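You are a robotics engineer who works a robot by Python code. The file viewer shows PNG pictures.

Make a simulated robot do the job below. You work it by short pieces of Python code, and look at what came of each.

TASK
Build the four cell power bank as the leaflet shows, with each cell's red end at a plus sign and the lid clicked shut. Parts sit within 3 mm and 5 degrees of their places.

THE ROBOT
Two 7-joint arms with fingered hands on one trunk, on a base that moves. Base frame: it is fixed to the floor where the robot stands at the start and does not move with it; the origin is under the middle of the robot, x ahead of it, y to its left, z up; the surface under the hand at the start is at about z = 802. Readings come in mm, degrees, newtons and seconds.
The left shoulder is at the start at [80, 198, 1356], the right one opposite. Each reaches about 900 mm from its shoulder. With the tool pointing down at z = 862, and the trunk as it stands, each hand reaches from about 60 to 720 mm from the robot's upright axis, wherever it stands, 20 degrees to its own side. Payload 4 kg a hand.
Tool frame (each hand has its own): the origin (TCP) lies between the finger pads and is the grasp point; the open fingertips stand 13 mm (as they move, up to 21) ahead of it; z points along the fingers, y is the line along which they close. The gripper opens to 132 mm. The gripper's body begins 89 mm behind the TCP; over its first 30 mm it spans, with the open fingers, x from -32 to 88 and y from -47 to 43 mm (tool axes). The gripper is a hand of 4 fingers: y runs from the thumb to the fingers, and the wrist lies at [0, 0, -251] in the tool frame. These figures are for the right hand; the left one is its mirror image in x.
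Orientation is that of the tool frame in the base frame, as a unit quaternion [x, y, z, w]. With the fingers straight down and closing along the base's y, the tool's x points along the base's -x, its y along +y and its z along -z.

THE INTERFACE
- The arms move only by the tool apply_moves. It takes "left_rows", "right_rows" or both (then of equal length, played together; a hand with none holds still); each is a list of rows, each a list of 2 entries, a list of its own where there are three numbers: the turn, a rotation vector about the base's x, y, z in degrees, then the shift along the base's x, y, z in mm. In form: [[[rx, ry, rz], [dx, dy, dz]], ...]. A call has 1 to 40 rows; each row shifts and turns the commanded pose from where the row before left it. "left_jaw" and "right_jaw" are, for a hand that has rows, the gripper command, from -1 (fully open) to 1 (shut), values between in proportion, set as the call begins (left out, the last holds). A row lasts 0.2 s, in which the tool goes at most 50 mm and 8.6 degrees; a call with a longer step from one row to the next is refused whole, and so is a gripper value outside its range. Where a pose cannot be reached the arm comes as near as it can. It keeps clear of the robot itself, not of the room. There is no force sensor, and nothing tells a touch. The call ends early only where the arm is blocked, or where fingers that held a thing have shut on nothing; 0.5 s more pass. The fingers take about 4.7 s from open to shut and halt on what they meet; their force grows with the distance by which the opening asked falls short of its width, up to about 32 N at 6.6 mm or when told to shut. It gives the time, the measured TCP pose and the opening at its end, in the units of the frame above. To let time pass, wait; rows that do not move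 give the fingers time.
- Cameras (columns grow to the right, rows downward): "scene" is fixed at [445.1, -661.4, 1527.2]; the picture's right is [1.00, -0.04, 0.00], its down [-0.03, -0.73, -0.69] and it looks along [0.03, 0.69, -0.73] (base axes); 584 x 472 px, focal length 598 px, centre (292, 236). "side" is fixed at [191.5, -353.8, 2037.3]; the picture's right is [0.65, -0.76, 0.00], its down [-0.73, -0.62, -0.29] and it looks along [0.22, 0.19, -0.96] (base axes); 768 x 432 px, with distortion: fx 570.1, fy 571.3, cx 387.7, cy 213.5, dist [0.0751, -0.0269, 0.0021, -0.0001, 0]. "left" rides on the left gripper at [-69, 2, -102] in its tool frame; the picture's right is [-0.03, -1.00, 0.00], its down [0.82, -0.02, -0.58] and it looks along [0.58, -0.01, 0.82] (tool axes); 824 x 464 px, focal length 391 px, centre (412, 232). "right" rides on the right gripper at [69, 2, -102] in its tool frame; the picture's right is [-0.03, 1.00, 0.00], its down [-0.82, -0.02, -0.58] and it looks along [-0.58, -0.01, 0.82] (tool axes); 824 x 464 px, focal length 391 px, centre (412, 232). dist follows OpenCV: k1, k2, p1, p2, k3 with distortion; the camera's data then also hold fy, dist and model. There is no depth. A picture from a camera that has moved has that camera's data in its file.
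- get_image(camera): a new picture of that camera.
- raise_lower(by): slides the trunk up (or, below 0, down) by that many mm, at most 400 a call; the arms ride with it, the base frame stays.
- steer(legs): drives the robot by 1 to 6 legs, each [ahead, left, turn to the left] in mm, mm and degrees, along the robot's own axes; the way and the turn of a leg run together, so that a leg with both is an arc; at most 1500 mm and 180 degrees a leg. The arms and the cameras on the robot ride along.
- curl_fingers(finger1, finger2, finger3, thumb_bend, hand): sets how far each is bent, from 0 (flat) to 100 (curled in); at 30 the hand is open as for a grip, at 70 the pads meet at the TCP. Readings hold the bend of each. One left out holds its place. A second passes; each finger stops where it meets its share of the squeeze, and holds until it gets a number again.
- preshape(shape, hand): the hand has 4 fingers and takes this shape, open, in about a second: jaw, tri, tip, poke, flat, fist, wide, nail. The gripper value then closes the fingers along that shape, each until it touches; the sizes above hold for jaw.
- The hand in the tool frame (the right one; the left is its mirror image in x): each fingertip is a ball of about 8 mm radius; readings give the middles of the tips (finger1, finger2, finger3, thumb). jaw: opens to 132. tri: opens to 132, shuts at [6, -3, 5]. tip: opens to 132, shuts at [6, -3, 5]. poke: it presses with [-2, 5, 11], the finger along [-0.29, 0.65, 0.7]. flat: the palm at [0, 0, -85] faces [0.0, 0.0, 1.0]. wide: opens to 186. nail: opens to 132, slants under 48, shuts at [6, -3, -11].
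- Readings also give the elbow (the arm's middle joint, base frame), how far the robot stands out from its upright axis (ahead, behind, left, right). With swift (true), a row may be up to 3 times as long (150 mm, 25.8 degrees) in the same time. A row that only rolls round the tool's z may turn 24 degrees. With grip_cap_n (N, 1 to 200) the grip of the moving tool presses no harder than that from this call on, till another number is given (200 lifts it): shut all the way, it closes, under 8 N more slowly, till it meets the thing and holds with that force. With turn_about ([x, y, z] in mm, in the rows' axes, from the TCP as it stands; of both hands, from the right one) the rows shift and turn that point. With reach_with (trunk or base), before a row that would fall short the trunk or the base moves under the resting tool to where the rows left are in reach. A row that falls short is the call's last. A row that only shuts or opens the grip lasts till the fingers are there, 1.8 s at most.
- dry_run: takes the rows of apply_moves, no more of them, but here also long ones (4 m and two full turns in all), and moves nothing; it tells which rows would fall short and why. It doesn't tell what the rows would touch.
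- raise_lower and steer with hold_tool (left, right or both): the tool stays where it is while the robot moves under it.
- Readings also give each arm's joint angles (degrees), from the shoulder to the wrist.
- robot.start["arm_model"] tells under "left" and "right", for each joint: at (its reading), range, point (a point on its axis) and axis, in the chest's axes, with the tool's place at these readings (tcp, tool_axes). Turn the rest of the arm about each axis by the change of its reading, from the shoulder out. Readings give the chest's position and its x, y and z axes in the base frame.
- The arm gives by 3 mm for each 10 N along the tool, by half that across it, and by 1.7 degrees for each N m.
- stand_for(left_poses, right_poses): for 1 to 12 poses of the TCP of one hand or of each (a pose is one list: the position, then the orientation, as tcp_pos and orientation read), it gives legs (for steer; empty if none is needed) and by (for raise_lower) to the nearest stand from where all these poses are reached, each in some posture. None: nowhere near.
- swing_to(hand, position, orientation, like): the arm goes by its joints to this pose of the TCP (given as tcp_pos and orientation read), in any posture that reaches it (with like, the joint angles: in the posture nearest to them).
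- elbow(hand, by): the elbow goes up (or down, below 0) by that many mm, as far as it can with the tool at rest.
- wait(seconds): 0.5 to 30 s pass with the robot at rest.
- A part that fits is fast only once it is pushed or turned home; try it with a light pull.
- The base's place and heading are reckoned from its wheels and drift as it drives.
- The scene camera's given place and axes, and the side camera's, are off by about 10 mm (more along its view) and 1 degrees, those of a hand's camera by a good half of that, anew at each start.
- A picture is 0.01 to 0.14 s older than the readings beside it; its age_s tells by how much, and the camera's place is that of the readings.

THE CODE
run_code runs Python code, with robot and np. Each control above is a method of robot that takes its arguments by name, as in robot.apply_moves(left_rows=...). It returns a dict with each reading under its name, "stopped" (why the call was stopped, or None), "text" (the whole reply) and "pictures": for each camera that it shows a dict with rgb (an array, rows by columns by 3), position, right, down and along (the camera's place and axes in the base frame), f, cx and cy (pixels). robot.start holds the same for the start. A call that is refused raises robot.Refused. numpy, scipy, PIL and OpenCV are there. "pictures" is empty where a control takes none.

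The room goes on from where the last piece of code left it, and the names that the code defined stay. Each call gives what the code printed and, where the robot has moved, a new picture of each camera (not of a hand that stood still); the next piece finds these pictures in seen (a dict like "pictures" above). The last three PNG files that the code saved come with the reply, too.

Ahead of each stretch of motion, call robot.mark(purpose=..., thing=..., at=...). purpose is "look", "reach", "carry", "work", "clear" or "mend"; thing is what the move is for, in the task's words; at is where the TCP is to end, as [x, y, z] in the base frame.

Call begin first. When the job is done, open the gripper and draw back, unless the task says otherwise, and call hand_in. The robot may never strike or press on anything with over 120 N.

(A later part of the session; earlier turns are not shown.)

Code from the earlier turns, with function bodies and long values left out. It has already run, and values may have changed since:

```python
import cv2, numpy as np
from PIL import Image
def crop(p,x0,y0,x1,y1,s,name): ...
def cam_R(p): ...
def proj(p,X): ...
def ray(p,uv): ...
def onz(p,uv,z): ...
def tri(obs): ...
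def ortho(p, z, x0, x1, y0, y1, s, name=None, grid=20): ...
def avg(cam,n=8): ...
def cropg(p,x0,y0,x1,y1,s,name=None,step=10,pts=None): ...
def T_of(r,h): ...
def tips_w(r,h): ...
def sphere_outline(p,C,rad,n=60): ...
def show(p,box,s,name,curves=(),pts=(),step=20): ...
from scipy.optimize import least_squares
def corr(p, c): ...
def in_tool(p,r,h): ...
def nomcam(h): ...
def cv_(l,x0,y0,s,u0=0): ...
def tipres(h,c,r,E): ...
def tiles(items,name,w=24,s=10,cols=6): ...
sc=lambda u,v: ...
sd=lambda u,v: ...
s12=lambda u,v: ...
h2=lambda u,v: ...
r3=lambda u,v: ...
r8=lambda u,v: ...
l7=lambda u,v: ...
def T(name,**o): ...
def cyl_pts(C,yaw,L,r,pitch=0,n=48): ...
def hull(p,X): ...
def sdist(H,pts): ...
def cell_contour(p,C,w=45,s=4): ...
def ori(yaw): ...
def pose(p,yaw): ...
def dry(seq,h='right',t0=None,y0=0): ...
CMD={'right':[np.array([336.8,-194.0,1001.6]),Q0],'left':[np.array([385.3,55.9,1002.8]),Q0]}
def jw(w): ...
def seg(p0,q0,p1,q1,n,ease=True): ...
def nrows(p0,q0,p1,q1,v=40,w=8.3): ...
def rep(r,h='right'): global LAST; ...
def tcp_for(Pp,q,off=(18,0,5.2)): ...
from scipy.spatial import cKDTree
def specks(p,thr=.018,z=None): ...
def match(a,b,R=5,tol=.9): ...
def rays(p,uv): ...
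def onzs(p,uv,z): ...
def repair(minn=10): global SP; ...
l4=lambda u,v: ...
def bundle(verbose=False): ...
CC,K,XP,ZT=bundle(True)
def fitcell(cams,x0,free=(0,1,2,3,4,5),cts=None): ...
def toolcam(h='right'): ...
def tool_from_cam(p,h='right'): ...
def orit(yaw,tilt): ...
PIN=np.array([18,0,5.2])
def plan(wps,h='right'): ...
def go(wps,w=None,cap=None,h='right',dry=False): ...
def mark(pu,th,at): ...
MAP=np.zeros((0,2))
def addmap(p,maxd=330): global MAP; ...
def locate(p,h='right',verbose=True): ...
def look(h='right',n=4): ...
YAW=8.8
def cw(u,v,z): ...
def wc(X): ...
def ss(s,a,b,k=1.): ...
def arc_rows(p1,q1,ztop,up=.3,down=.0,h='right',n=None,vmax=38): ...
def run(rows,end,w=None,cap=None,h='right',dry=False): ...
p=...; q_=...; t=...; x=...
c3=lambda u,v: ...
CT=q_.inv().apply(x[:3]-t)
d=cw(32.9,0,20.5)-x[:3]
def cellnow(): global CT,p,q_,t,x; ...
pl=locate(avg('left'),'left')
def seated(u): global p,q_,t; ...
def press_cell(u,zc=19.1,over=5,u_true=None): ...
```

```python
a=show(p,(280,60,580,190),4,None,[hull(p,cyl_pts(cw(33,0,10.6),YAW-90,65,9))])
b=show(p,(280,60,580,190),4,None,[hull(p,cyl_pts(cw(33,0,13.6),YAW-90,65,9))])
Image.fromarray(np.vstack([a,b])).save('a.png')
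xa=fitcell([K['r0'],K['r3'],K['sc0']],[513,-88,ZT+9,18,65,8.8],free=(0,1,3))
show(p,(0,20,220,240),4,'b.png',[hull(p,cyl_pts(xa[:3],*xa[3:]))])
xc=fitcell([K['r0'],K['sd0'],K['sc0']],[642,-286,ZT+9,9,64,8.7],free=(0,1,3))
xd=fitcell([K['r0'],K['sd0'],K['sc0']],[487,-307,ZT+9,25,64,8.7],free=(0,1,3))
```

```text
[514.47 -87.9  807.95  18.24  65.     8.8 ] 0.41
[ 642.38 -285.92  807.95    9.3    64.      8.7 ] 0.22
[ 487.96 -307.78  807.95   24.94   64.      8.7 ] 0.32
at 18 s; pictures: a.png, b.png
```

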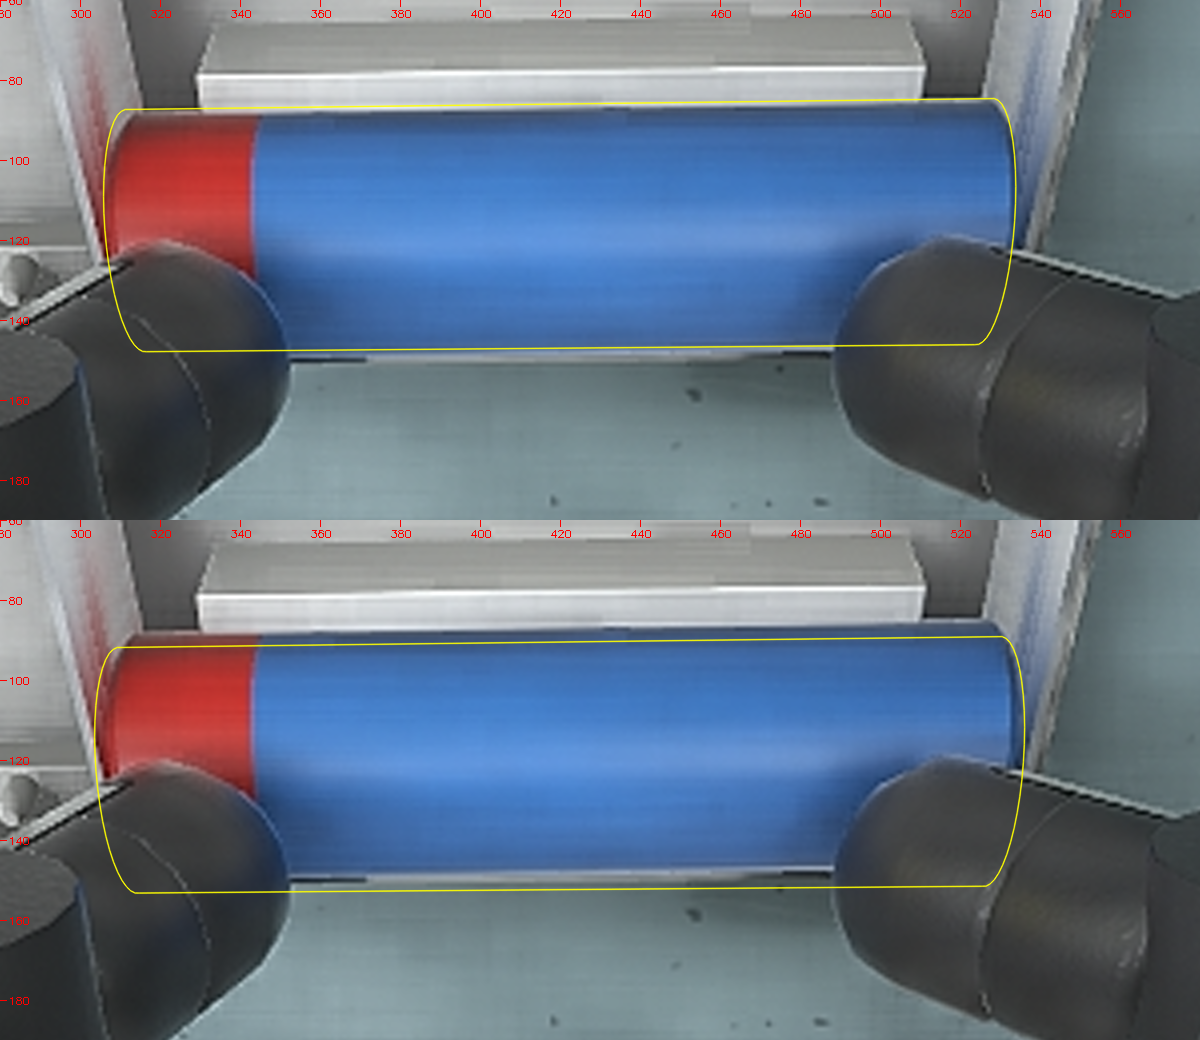

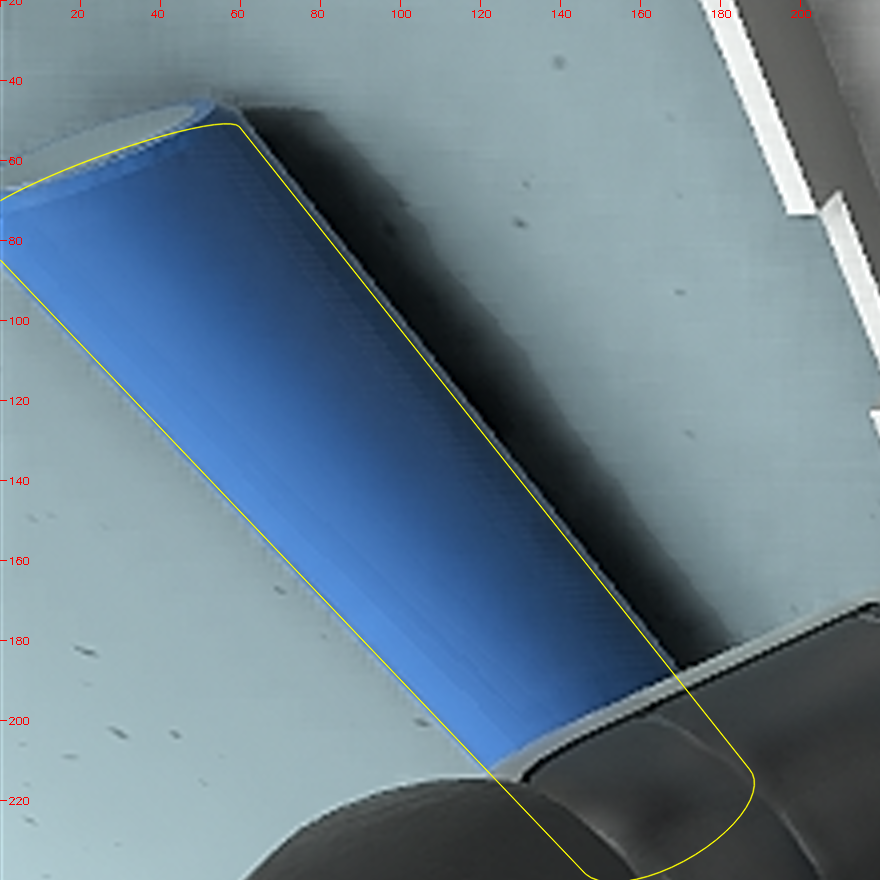

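```python
def reach_cell(xy,yaw,bias=(-1.3,-.5,1.)):
    global p,t,q_,x
    q=orit(yaw+90,10); pg=tcp_for([*xy,ZT+9+5.3],q)
    mark('reach','cell',pg)
    r=run(*arc_rows(pg-bias,q,ZT+50,up=.25,down=.3),w=80)
    if r is None: return
    p,t,q_=look()
    x=fitcell([p],[*xy,ZT+9,yaw,65,8.9],free=(0,1,2,3,5))
    print('cell-pinch',(x[:3]-t-q_.apply(PIN)).round(2),'in tool',q_.inv().apply(x[:3]-t).round(2))
reach_cell([513.5,-88.2],18.2)
```

```text
rows 20
t 21.8 stopped None | tcp [508.0, -73.5, 822.3] err [-1.5 -1.8  1.8] [-0.07  0.11  0.03] w 81.4 bend [45.0, 46.0, 46.0, 45.0] 
  tips [[17.4, 47.7, 5.0], [-18.4, 48.0, 6.3], [-18.5, -48.2, 4.6], [18.4, -47.2, 5.2]] 
  joints [-10.7, -6.4, 64.8, 45.1, 141.9, 132.1, -53.4] chest [0.1, -0.8, 1257.7] [2.3, -1.6, 0.3]
specks 73 of 146 e [ 0.02 -0.12 -0.09 -0.05 -0.73 -1.03]
true-cmd [-1.32 -2.4   1.11] [0.12 0.02 0.05] pinch [513.49 -90.08 813.32]
[512.55 -88.17 807.92  18.3   65.     8.88] 0.15
cell-pinch [-0.95  1.91 -5.4 ] in tool [16.87  0.3  10.89]
at 22 s; pictures: scene, right, side
```

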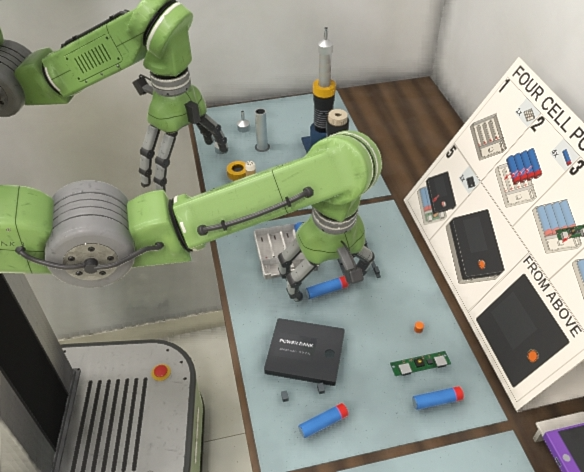

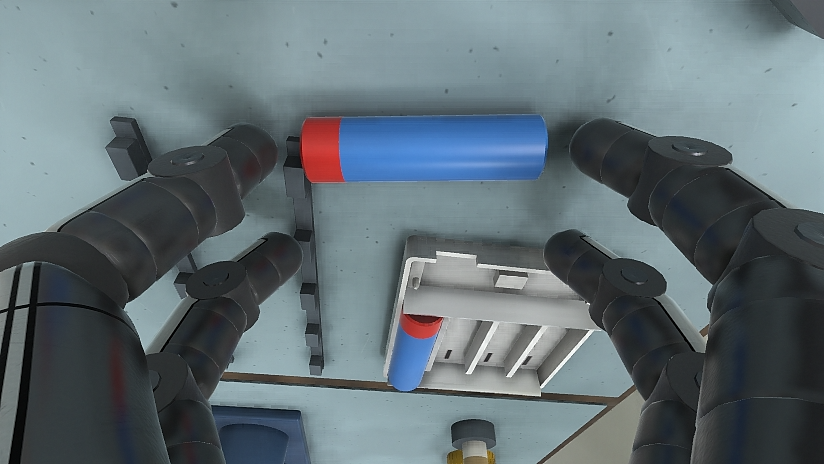

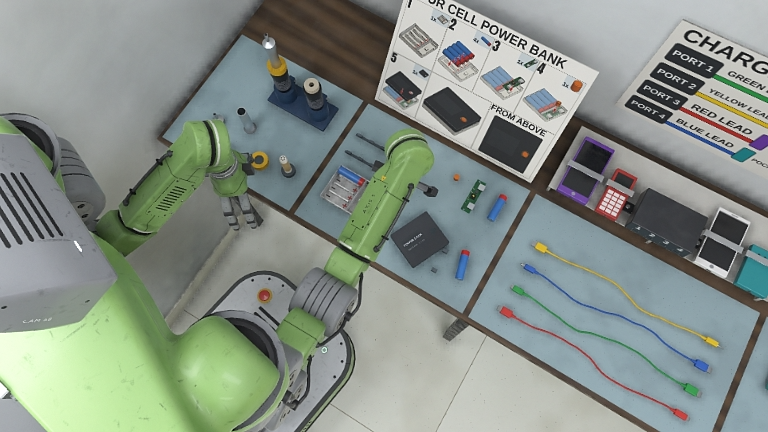

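```python
p,t,q_=look(); K['r4']=p; addmap(p,250)
def close_cell(gain=.5):
    global CT
    d=x[:3]-t-q_.apply(PIN)+[0,0,5.3]; print('d',d.round(2))
    d=d*gain if np.linalg.norm(d)>1.5 else 0*d
    p1=CMD['right'][0]+d; q=CMD['right'][1]
    go([(p1,q,1),(p1,q,4)],w=58,cap=14)
    CT=np.array([18,0,10.5]); cellnow()
close_cell()
```

```text
specks 74 of 151 e [ 0.02 -0.12 -0.09 -0.05 -0.73 -1.02]
true-cmd [-1.32 -2.4   1.11] [0.12 0.02 0.05] pinch [513.49 -90.08 813.32]
d [-0.94  1.91 -0.1 ]
t 23.3 stopped None | tcp [508.7, -72.1, 822.1] err [-0.4 -1.3  1.7] [-0.05 -0.05  0.01] w 54.4 bend [52.0, 58.0, 59.0, 52.0] 
  tips [[18.3, 38.1, 5.6], [-18.0, 28.6, 3.3], [-18.2, -26.6, 4.1], [18.3, -39.2, 4.9]] 
  joints [-10.7, -6.5, 64.9, 45.3, 141.9, 132.0, -53.4] chest [0.0, -0.8, 1257.7] [2.3, -1.6, 0.3]
specks 84 of 122 e [-0.11  0.08 -0.09 -0.67 -1.43 -1.03]
true-cmd [-0.47 -2.87  0.92] [ 0.12 -0.06  0.07] pinch [513.89 -89.59 813.09]
[513.53 -87.54 807.55  17.39  65.     8.94   1.79] 0.16
cell in tool [16.94 -0.29 11.01] case [  47.   -106.84    8.61] dyaw 98.59
at 23 s; pictures: scene, right, side
```

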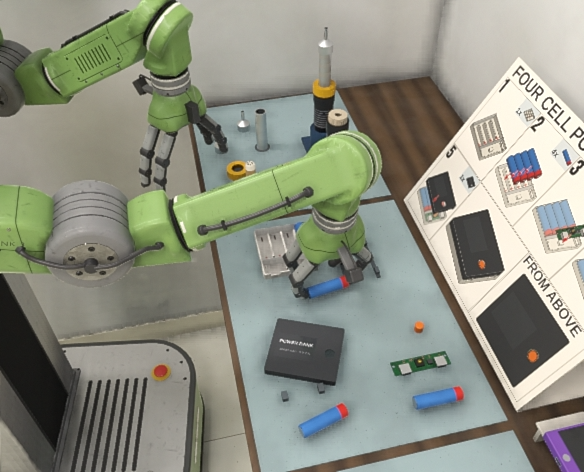

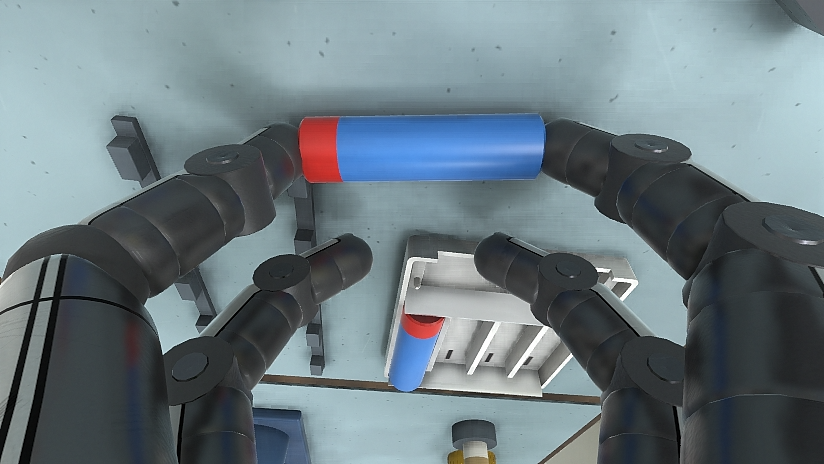

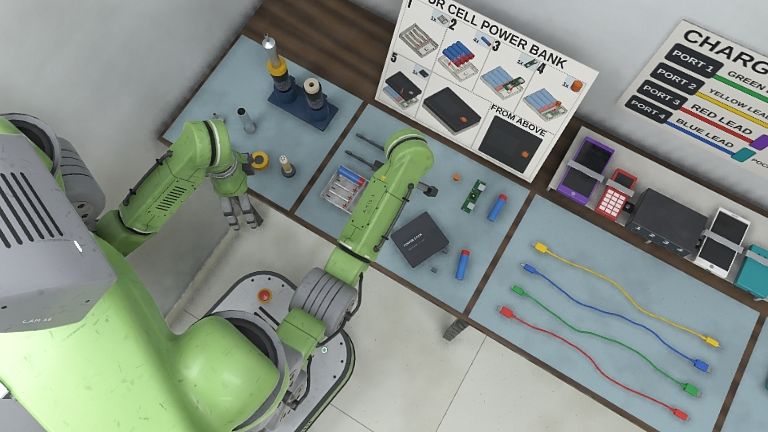

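```python
def carry_cell(u,bias=(-1.4,-.3,1.)):
    dy=x[3]-np.degrees(np.arctan2(*q_.apply([0,-1,0])[1::-1])); print('dy',dy)
    q=orit(YAW-dy*.5,10); ph=tcp_for(cw(u,0,31),q,CT)-bias
    mark('carry','cell',tcp_for(cw(u,0,19.5),q,CT))
    r=run(*arc_rows(ph,q,ZT+48,up=.3,down=.2,vmax=32))
    if r: cellnow(); casecheck()
def casecheck():
    im=p['rgb'].astype(float)+1
    for u in(-33,-11,11,33):
        for v in(-23.1,23.1):
            uv=proj(p,cw(u,v,1.6))
            if not(22<uv[1]<95): continue
            a,b=int(uv[0]),int(uv[1]); w=im[b-21:b+22,a-24:a+25]
            m=((w[...,0]>1.8*w[...,1]) if v<0 else (w.max(2)<65))
            if m.sum()>60:
                yy,xx=np.nonzero(m); print('sign',u,v,m.sum(),wc(onz(p,(np.median(xx)+a-24,np.median(yy)+b-21),ZT+1.6)).round(2))
carry_cell(11)
```

```text
dy -0.8865211544869069
rows 19
t 27.8 stopped None | tcp [476.3, 14.2, 843.3] err [-1.2 -1.3  0.6] [-0.24 -0.15  0.18] w 57.6 bend [53.0, 53.0, 53.0, 53.0] 
  tips [[18.7, 36.6, 5.6], [-18.0, 36.9, 5.4], [-18.3, -37.1, 4.8], [18.4, -36.7, 6.2]] 
  joints [-30.3, -9.6, 54.0, 70.2, 127.1, 133.0, 60.6] chest [-0.4, -0.4, 1257.7] [2.3, -1.6, 0.3]
specks 58 of 90 e [ 0.06  0.07 -0.05  0.9  -1.03  0.36]
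true-cmd [-1.67 -0.35  0.59] [-0.18 -0.14  0.15] pinch [459.3   12.37 835.05]
[481.27  15.48 813.78 -85.28  65.     8.1    5.75] 0.19
cell in tool [-0.1  -0.44 30.03] case [30.88 -0.09 14.84] dyaw -4.08
sign -11 -23.1 556 [-10.98 -22.98   1.6 ]
sign -11 23.1 272 [-11.18  23.37   1.6 ]
at 28 s; pictures: scene, right, side
```

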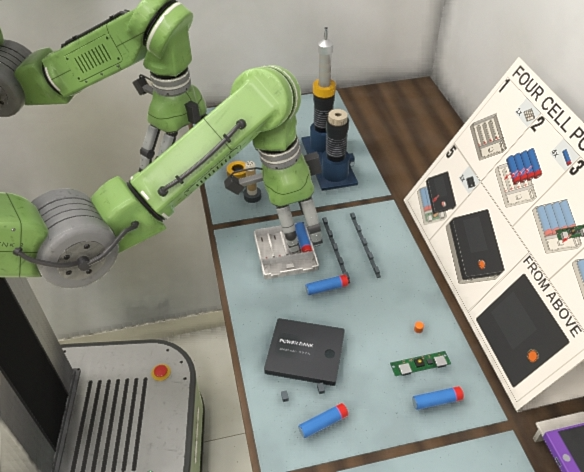

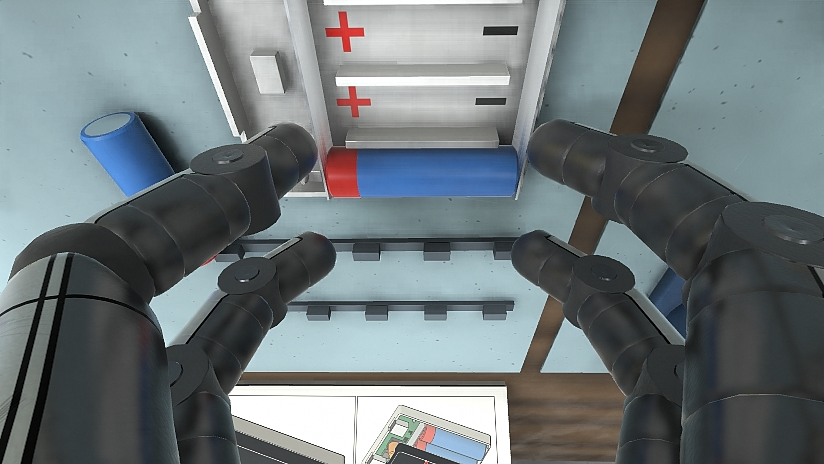

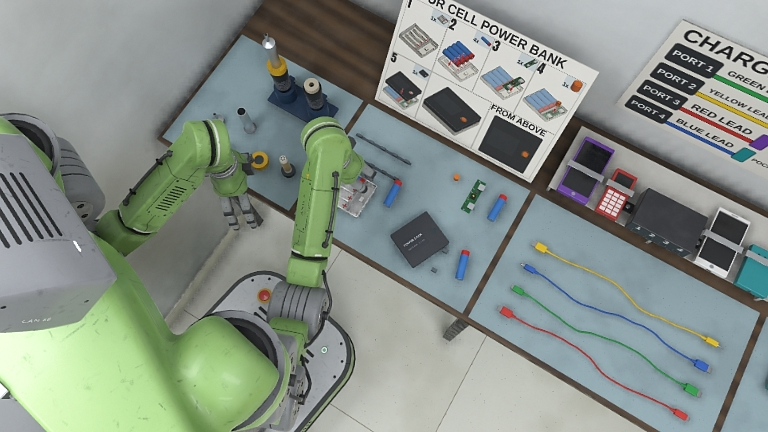

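```python
ps_=corr(avg('scene'),CC['scene']); pd_=corr(avg('side'),CC['side'])
xa=fitcell([ps_,pd_],[512,-84,ZT+9,15,63,8.7],free=(0,1,3))
fitcell([K['sc0']],[512,-84,ZT+9,15,63,8.7],free=(0,1,3))
show(p,(50,80,270,290),4,'a.png',[hull(p,cyl_pts(xa[:3],xa[3],65,9))])
show(ps_,(290,250,370,310),10,'b.png',[hull(ps_,cyl_pts(xa[:3],xa[3],65,9))])
for uv,z in(((287,138),2.6),((300,138),2.6),((284,166),7),((303,166),7),((286,197),7)): print(onz(K['r4'],uv,ZT+z).round(1))
cropg(K['r4'],200,100,660,400,3,'c.png',20);
```

```text
[515.47 -82.52 807.95  13.62  63.     8.7 ] 0.2
[515.03 -87.42 807.95  17.99  63.     8.7 ] 0.14
[550.9 -75.7 801.5]
[547.2 -76.9 801.5]
[550.3 -68.6 805.9]
[544.7 -70.3 805.9]
[548.8 -56.2 805.9]
at 28 s; pictures: a.png, b.png, c.png
```

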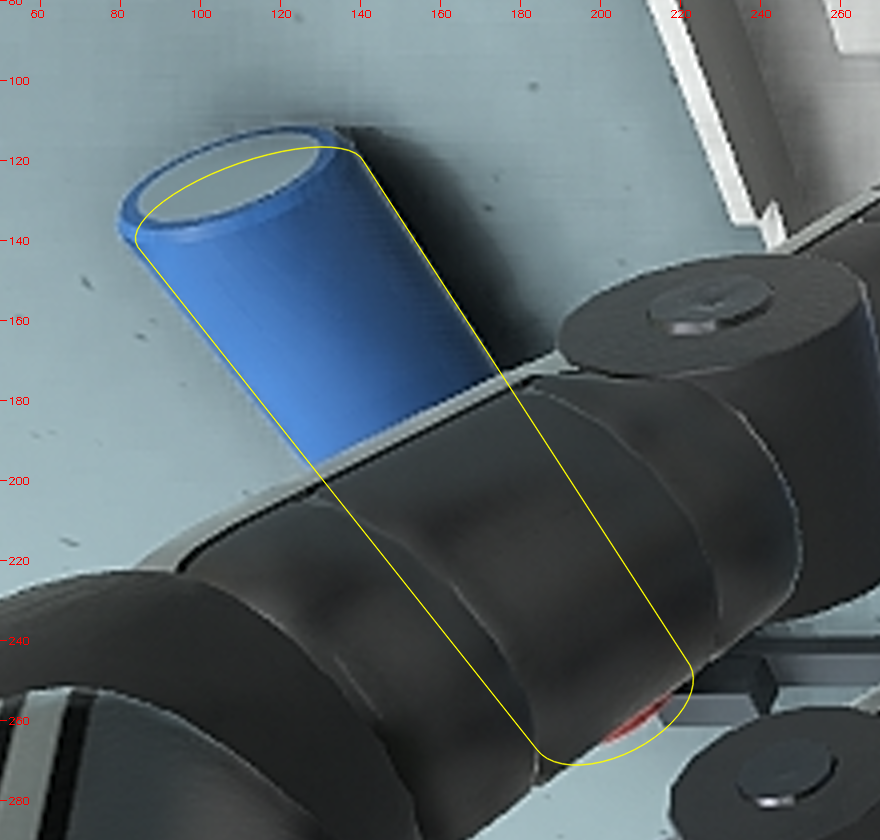

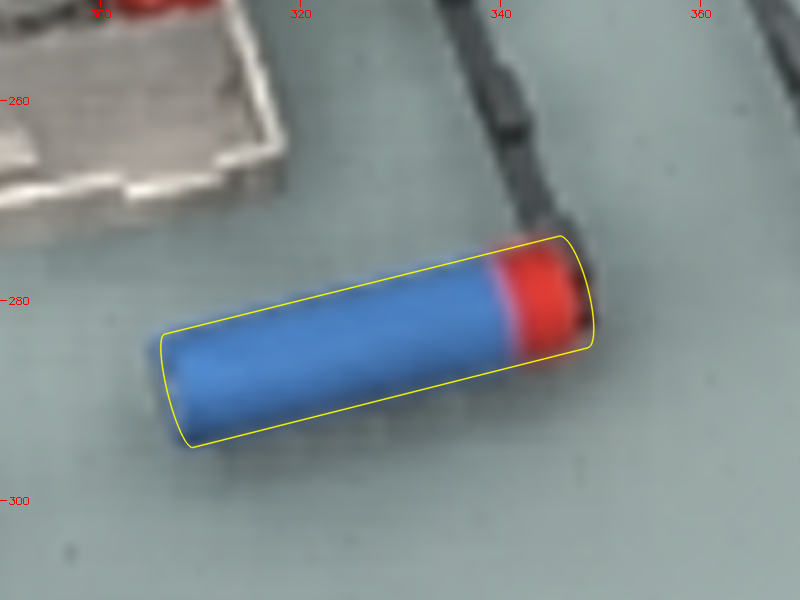

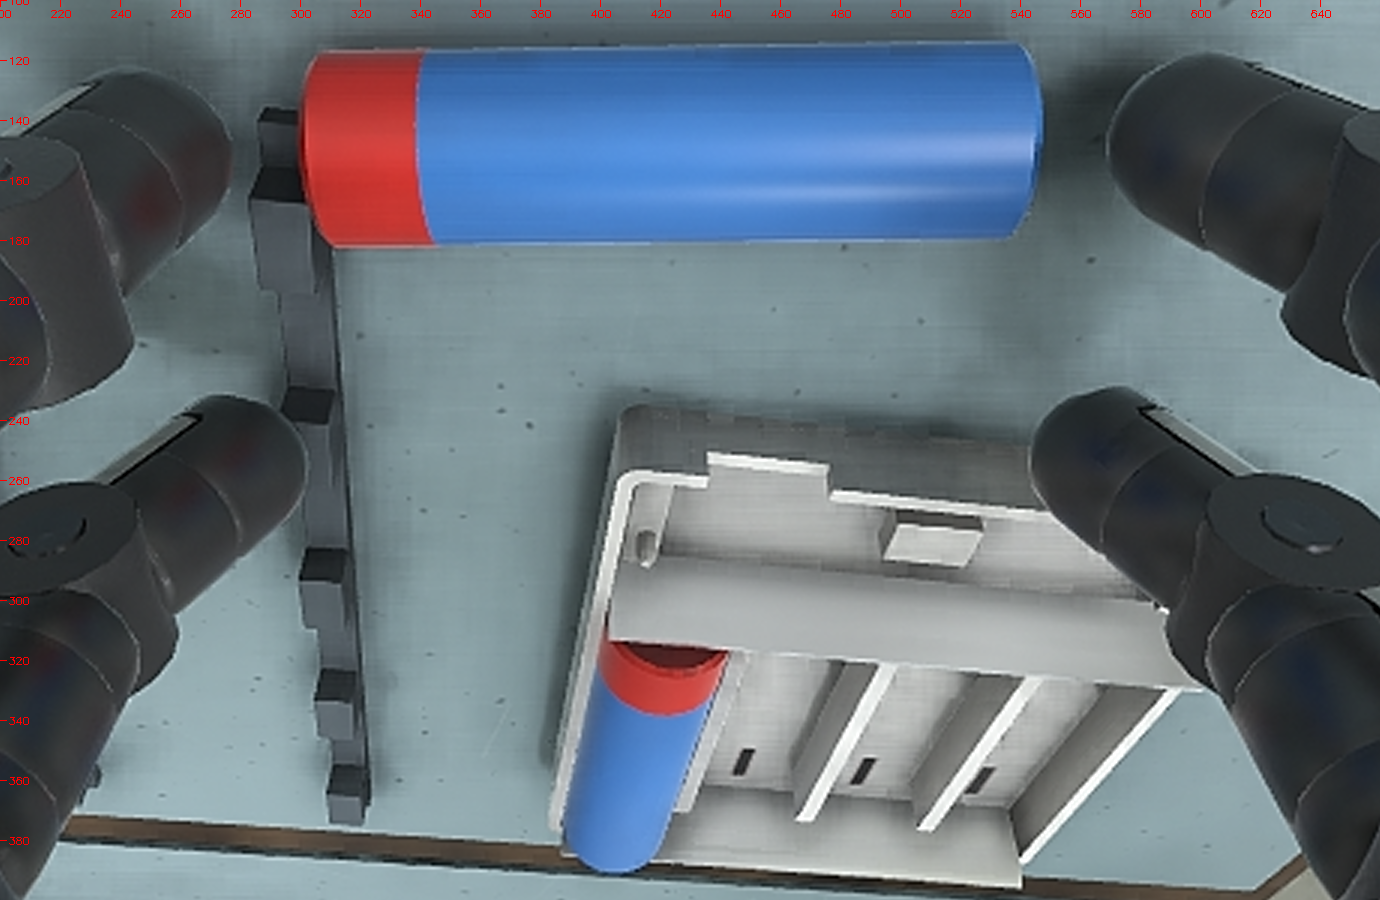

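```python
pl=locate(avg('left',8),'left')
W=t+q_.apply(np.array([[18,36.8,5.4],[-18,36.8,5.4],[-18,-36.8,5.4],[18,-36.8,5.4]]))
pg_=dict(pl); pg_['rgb']=(255*(pl['rgb']/255.)**.55).astype(np.uint8)
a=show(pg_,(420,390,540,464),11,None,[sphere_outline(pl,w,8.2) for w in W]); b=show(pg_,(420,390,540,464),11,None)
Image.fromarray(np.vstack([a,b])).save('a.png')
```

```text
specks 61 of 70 e [-0.   -0.02  0.06 -0.03 -0.4  -1.03]
at 28 s; pictures: a.png
```

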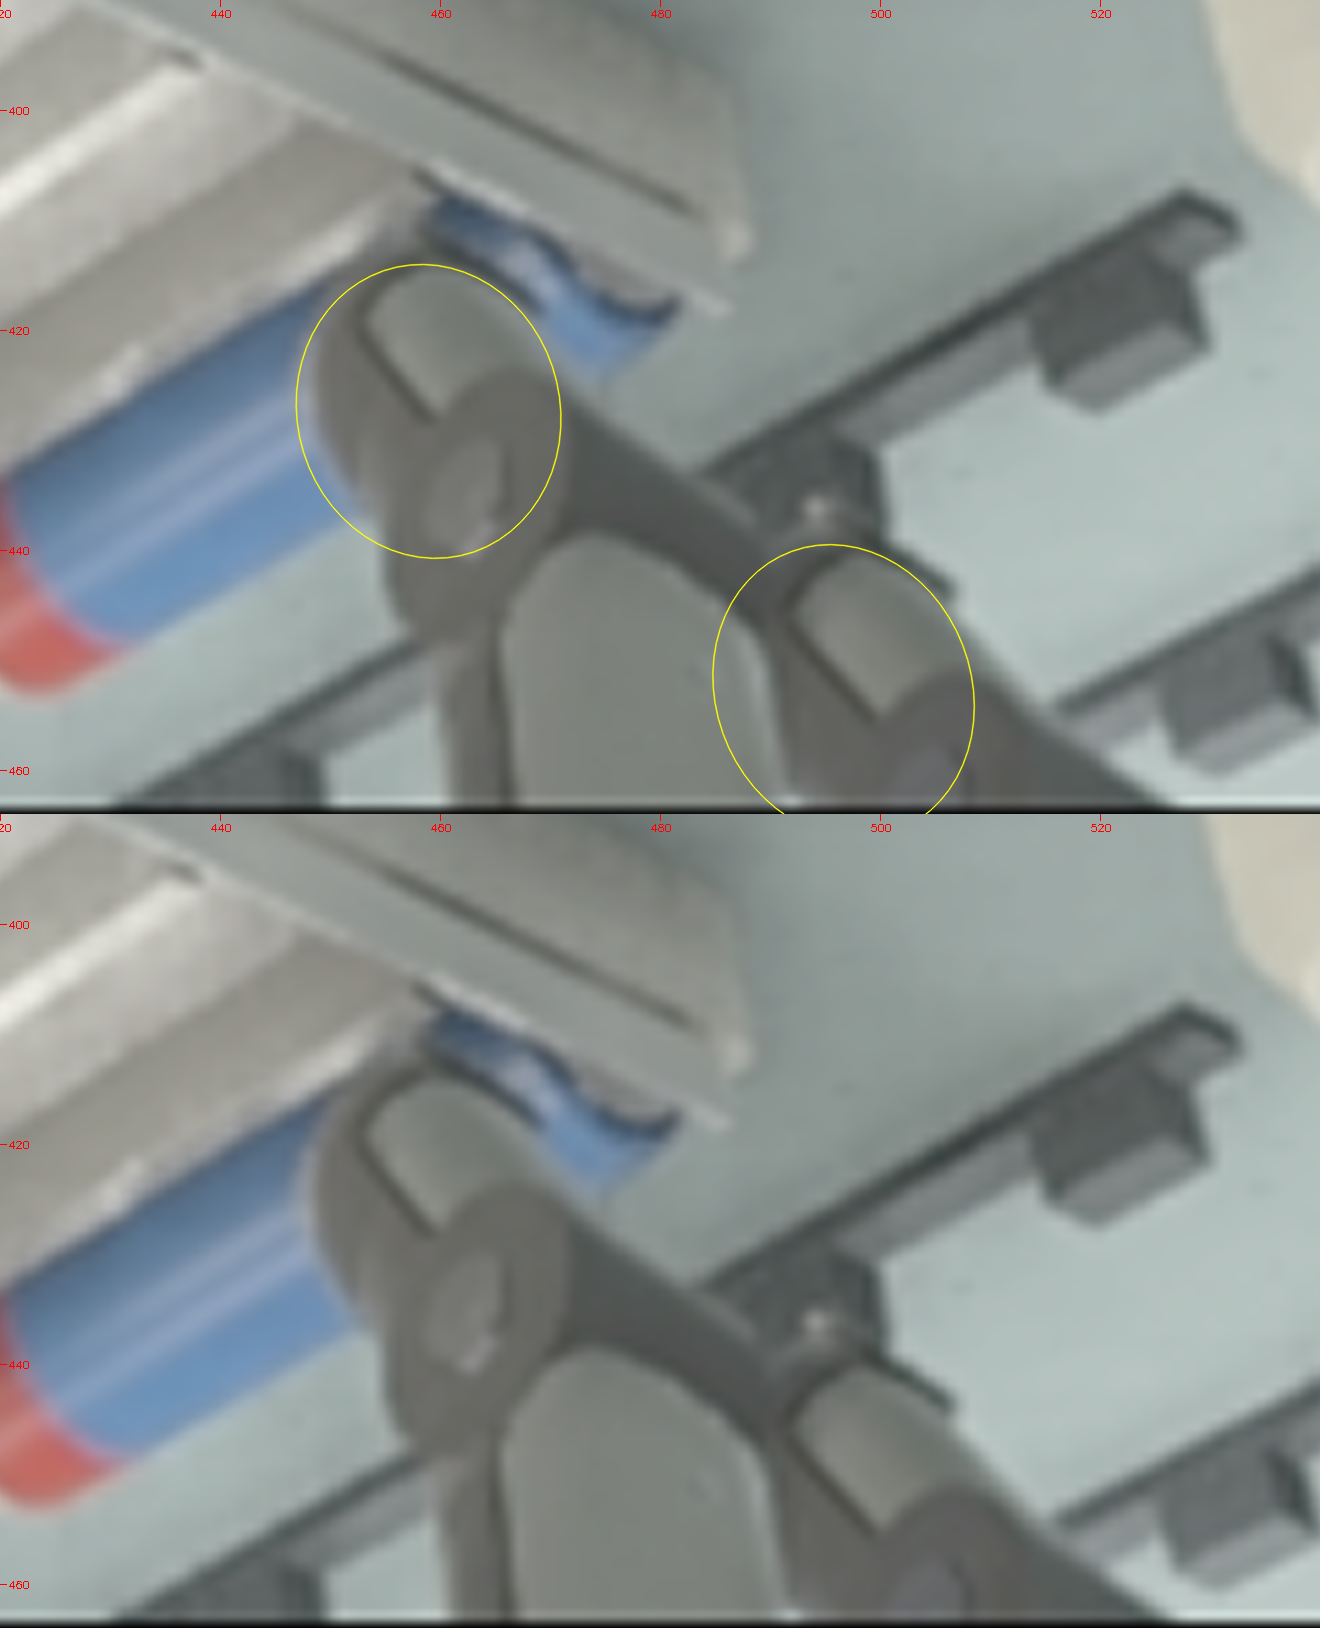

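```python
MID=np.array([0,0,5.2])
q=orit(13.8,0); pg=tcp_for([513.3,-83.1,ZT+11.8],q,MID)
mark('mend','cell',pg)
r=run(*arc_rows(pg-[-1.3,-1.5,1.],q,ZT+42,up=.2,down=.45,n=9),w=32)
p,t,q_=look()
x=fitcell([p],[513.3,-83.1,ZT+9,13.8,65,8.9],free=(0,1,3))
print('mid',(t+q_.apply(MID)).round(2),'in tool',q_.inv().apply(x[:3]-t).round(2))
show(p,(270,40,570,340),3,'a.png',[hull(p,cyl_pts(x[:3],x[3],65,9))]);
```

```text
rows 9
t 30.0 stopped None | tcp [515.0, -83.9, 815.9] err [ 0.4 -2.3  1. ] [ 0.23  0.03 -0.13] w 31.8 bend [60.0, 61.0, 61.0, 61.0] 
  tips [[18.8, 23.8, 5.7], [-17.5, 23.9, 5.1], [-18.2, -23.0, 4.2], [18.8, -23.7, 5.1]] 
  joints [-14.7, -3.0, 54.7, 55.2, 129.3, 135.8, 40.1] chest [-0.1, -0.6, 1257.8] [2.3, -1.6, 0.3]
specks 66 of 106 e [-0.04  0.15 -0.05 -0.72 -1.31  0.61]
true-cmd [-0.48 -1.56  0.78] [ 0.35 -0.17  0.08] pinch [496.66 -87.44 810.45]
[513.48 -83.09 807.95  13.79  65.     8.9 ] 0.33
mid [514.13 -83.13 810.53] in tool [0.63 0.18 7.78]
at 30 s; pictures: scene, right, side, a.png
```

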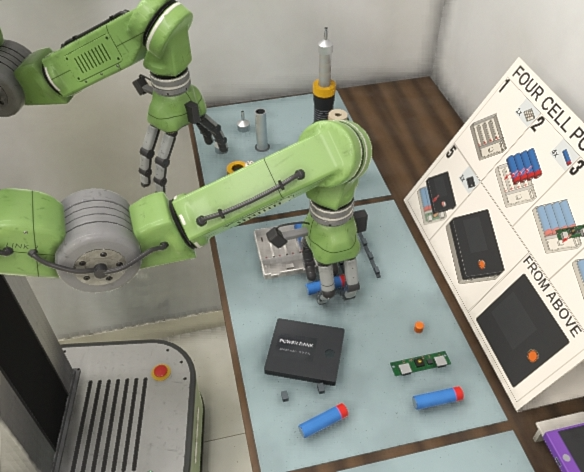

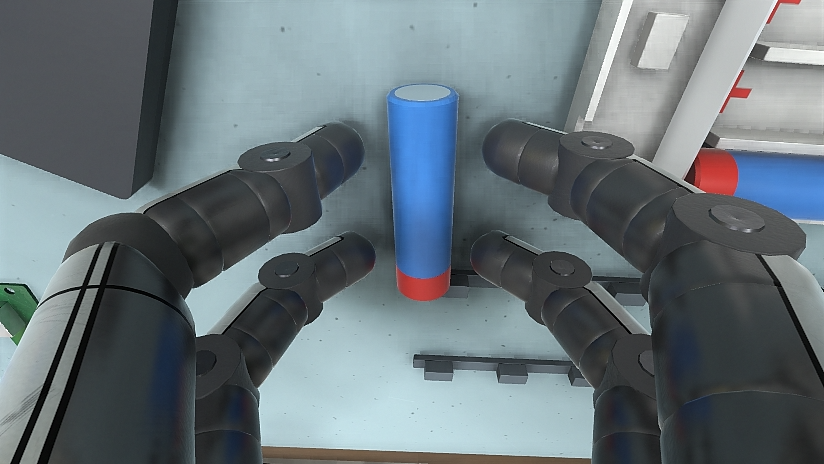

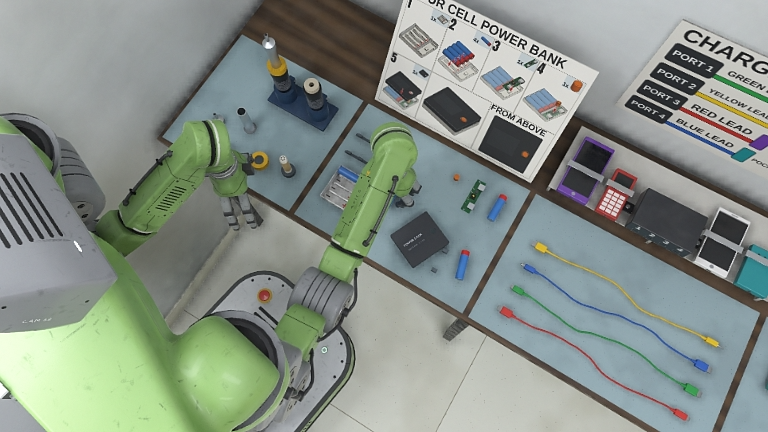

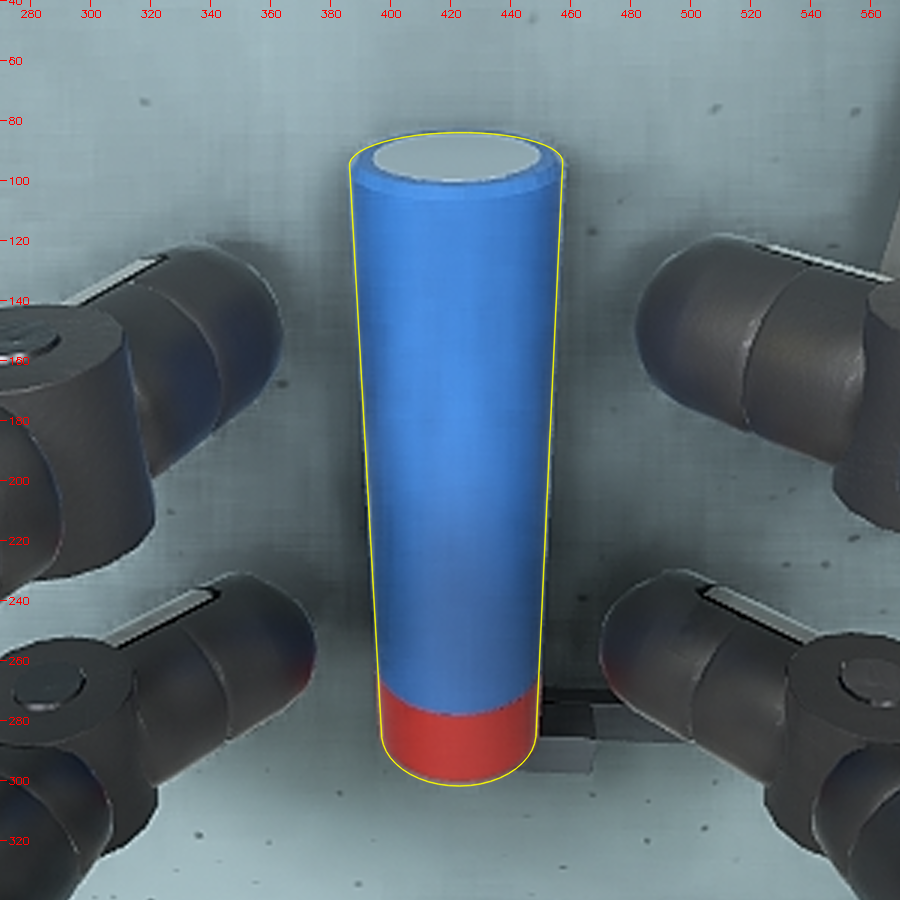

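```python
addmap(p,220); K['r5']=p
p1=CMD['right'][0]+[0,0,-.8]; q=CMD['right'][1]
r=go([(p1,q,1),(p1,q,4)],w=0,cap=8)
def cellside():
    global p,t,q_,x,CT
    p,t,q_=look()
    yw=np.degrees(np.arctan2(*q_.apply([-1,0,0])[1::-1]))
    x=fitcell([p],[*(t+q_.apply(CT)),yw,63.8,8.9,0],free=(0,1,2,3,6)); CT=q_.inv().apply(x[:3]-t)
    print('cell in tool',CT.round(2),'case',wc(x[:3]).round(2),'dyaw',round(x[3]-YAW+90,2))
mark('carry','cell',tcp_for(cw(-11,0,21.5),q,MID))
r=go([(p1+[0,0,16],q,2)])
CT=np.array([.6,0,7.5]); cellside()
```

```text
t 32.1 stopped None | tcp [515.2, -83.7, 815.5] err [ 0.6 -2.1  1.4] [ 0.23  0.03 -0.13] w 12.7 bend [65.0, 66.0, 67.0, 67.0] 
  tips [[17.6, 16.3, 5.4], [-18.1, 15.2, 4.8], [-17.9, -13.8, 4.9], [17.7, -13.6, 4.9]] 
  joints [-14.8, -3.0, 54.6, 55.1, 129.3, 135.6, 40.3] chest [-0.3, -0.7, 1257.7] [2.3, -1.6, 0.3]
t 33.0 stopped None | tcp [513.6, -81.8, 831.4] err [-1.  -0.2  1.3] [ 0.21  0.14 -0.13] w 12.6 bend [65.0, 66.0, 67.0, 67.0] 
  tips [[17.6, 16.3, 5.4], [-18.1, 15.2, 4.8], [-17.9, -13.8, 4.9], [18.9, -13.0, 5.1]] 
  joints [-14.9, -3.5, 57.5, 54.4, 127.0, 139.0, 38.0] chest [-0.1, -0.6, 1257.7] [2.3, -1.6, 0.3]
specks 8 of 106 e [ 0.07 -0.04 -0.01 -1.23 -0.33 -0.63]
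true-cmd [-1.42 -1.69  3.1 ] [ 0.   -0.01 -0.07] pinch [495.7  -87.57 828.04]
[511.75 -82.28 825.76  12.16  63.8    8.9    0.92] 0.74
cell in tool [1.15 1.33 7.48] case [  46.04 -101.36   26.81] dyaw 93.36
at 33 s; pictures: scene, right, side
```

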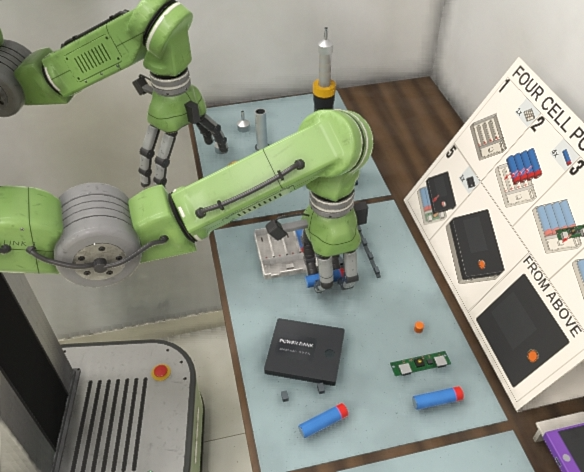

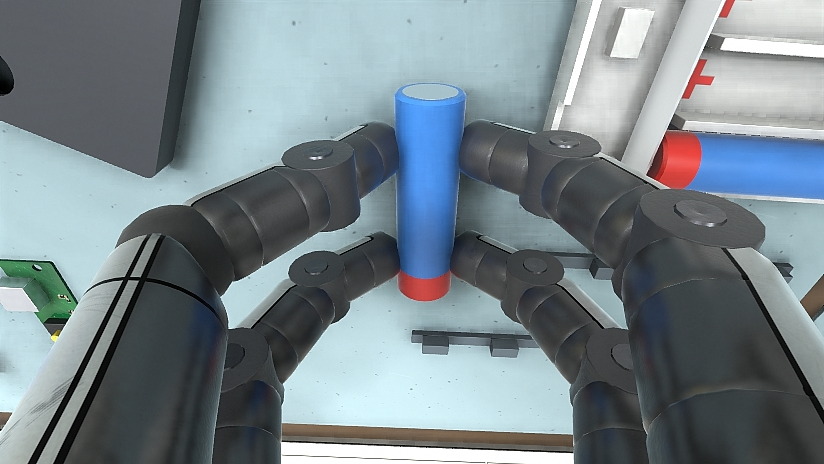

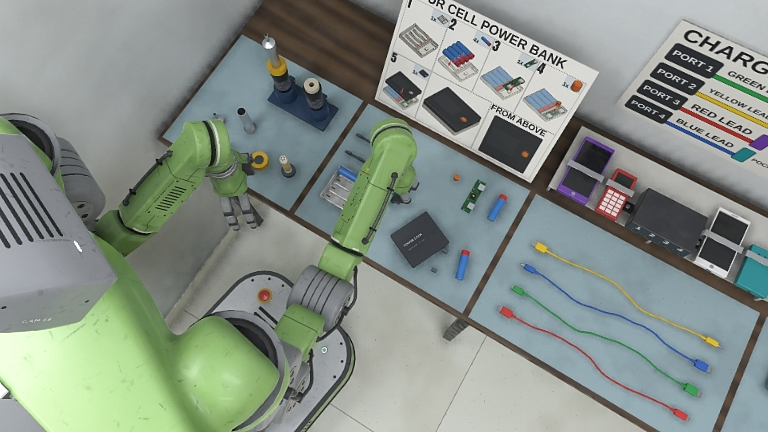

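```python
def locate(p,h='right',verbose=True):
    q=corr(p,CC[h]); uv,_=specks(q); best=[]
    for dz in(0,-1,1,-2,2,-3,3):
        m,d=match(onzs(q,uv,ZT+dz)[:,:2],MAP,5,.6)
        if len(m)>len(best): best=m
    m=best
    if len(m)<12: print('few specks',len(m)); return q
    i,j=np.array(m).T; e=np.zeros(6)
    for it in range(3):
        W=np.c_[MAP[j],np.full(len(j),ZT)]
        f=lambda e:np.r_[(proj(corr(p,CC[h]+e),W)-uv[i]).ravel()/.5,e[:3]/.1,e[3:]/1.]
        s=least_squares(f,e,loss='soft_l1');e=s.x; q=corr(p,CC[h]+e)
        dd,jj=cKDTree(MAP).query(onzs(q,uv,ZT)[:,:2]); i=np.nonzero(dd<.7)[0]; j=jj[i]
    if verbose: print('specks',len(i),'of',len(uv),'e',e.round(2))
    return q
q=orit(YAW-90+1.4,0); ph=tcp_for(cw(-11,0,32),q,CT)-[-1.4,-.3,.8]
mark('carry','cell',tcp_for(cw(-11,0,20),q,CT))
PIN_=PIN; PIN=MID
rows=arc_rows(ph,q,ZT+46,up=.2,down=.25); PIN=PIN_
r=run(*rows)
if r:
    cellside()
    show(p,(270,20,570,340),3,'a.png',[hull(p,cyl_pts(x[:3],x[3],63.8,9,x[6]))],pts=[proj(p,cw(u,v,1.6)) for u in(-33,-11,11) for v in(-23.1,23.1)])
    pl=locate(avg('left'),'left')
    show(pl,(300,330,540,464),5,'b.png',[hull(pl,cyl_pts(x[:3],x[3],65,9,x[6]))])
```

```text
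rows 19
t 37.2 stopped None | tcp [438.3, 8.4, 838.8] err [-1.9  0.3  1.2] [-0.01  0.16 -0.06] w 12.6 bend [65.0, 66.0, 67.0, 67.0] 
  tips [[17.6, 16.3, 5.4], [-18.1, 15.2, 4.8], [-17.9, -13.8, 4.9], [18.9, -13.0, 5.1]] 
  joints [-29.8, -2.0, 40.0, 79.7, 106.7, 163.1, 126.2] chest [-0.3, -0.4, 1257.7] [2.3, -1.6, 0.3]
specks 66 of 126 e [-0.19  0.15 -0.04 -0.3  -0.59  0.15]
true-cmd [-1.77  0.56  0.76] [-0.15  0.11  0.11] pinch [435.17  26.35 833.14]
[439.62   9.01 829.9  -81.48  63.8    8.9    1.56] 0.64
cell in tool [0.15 1.28 8.49] case [-11.27  -0.12  30.95] dyaw -0.28
specks 63 of 73 e [-0.02 -0.03  0.06  0.14 -0.51 -1.07]
at 37 s; pictures: scene, right, side, a.png, b.png
```

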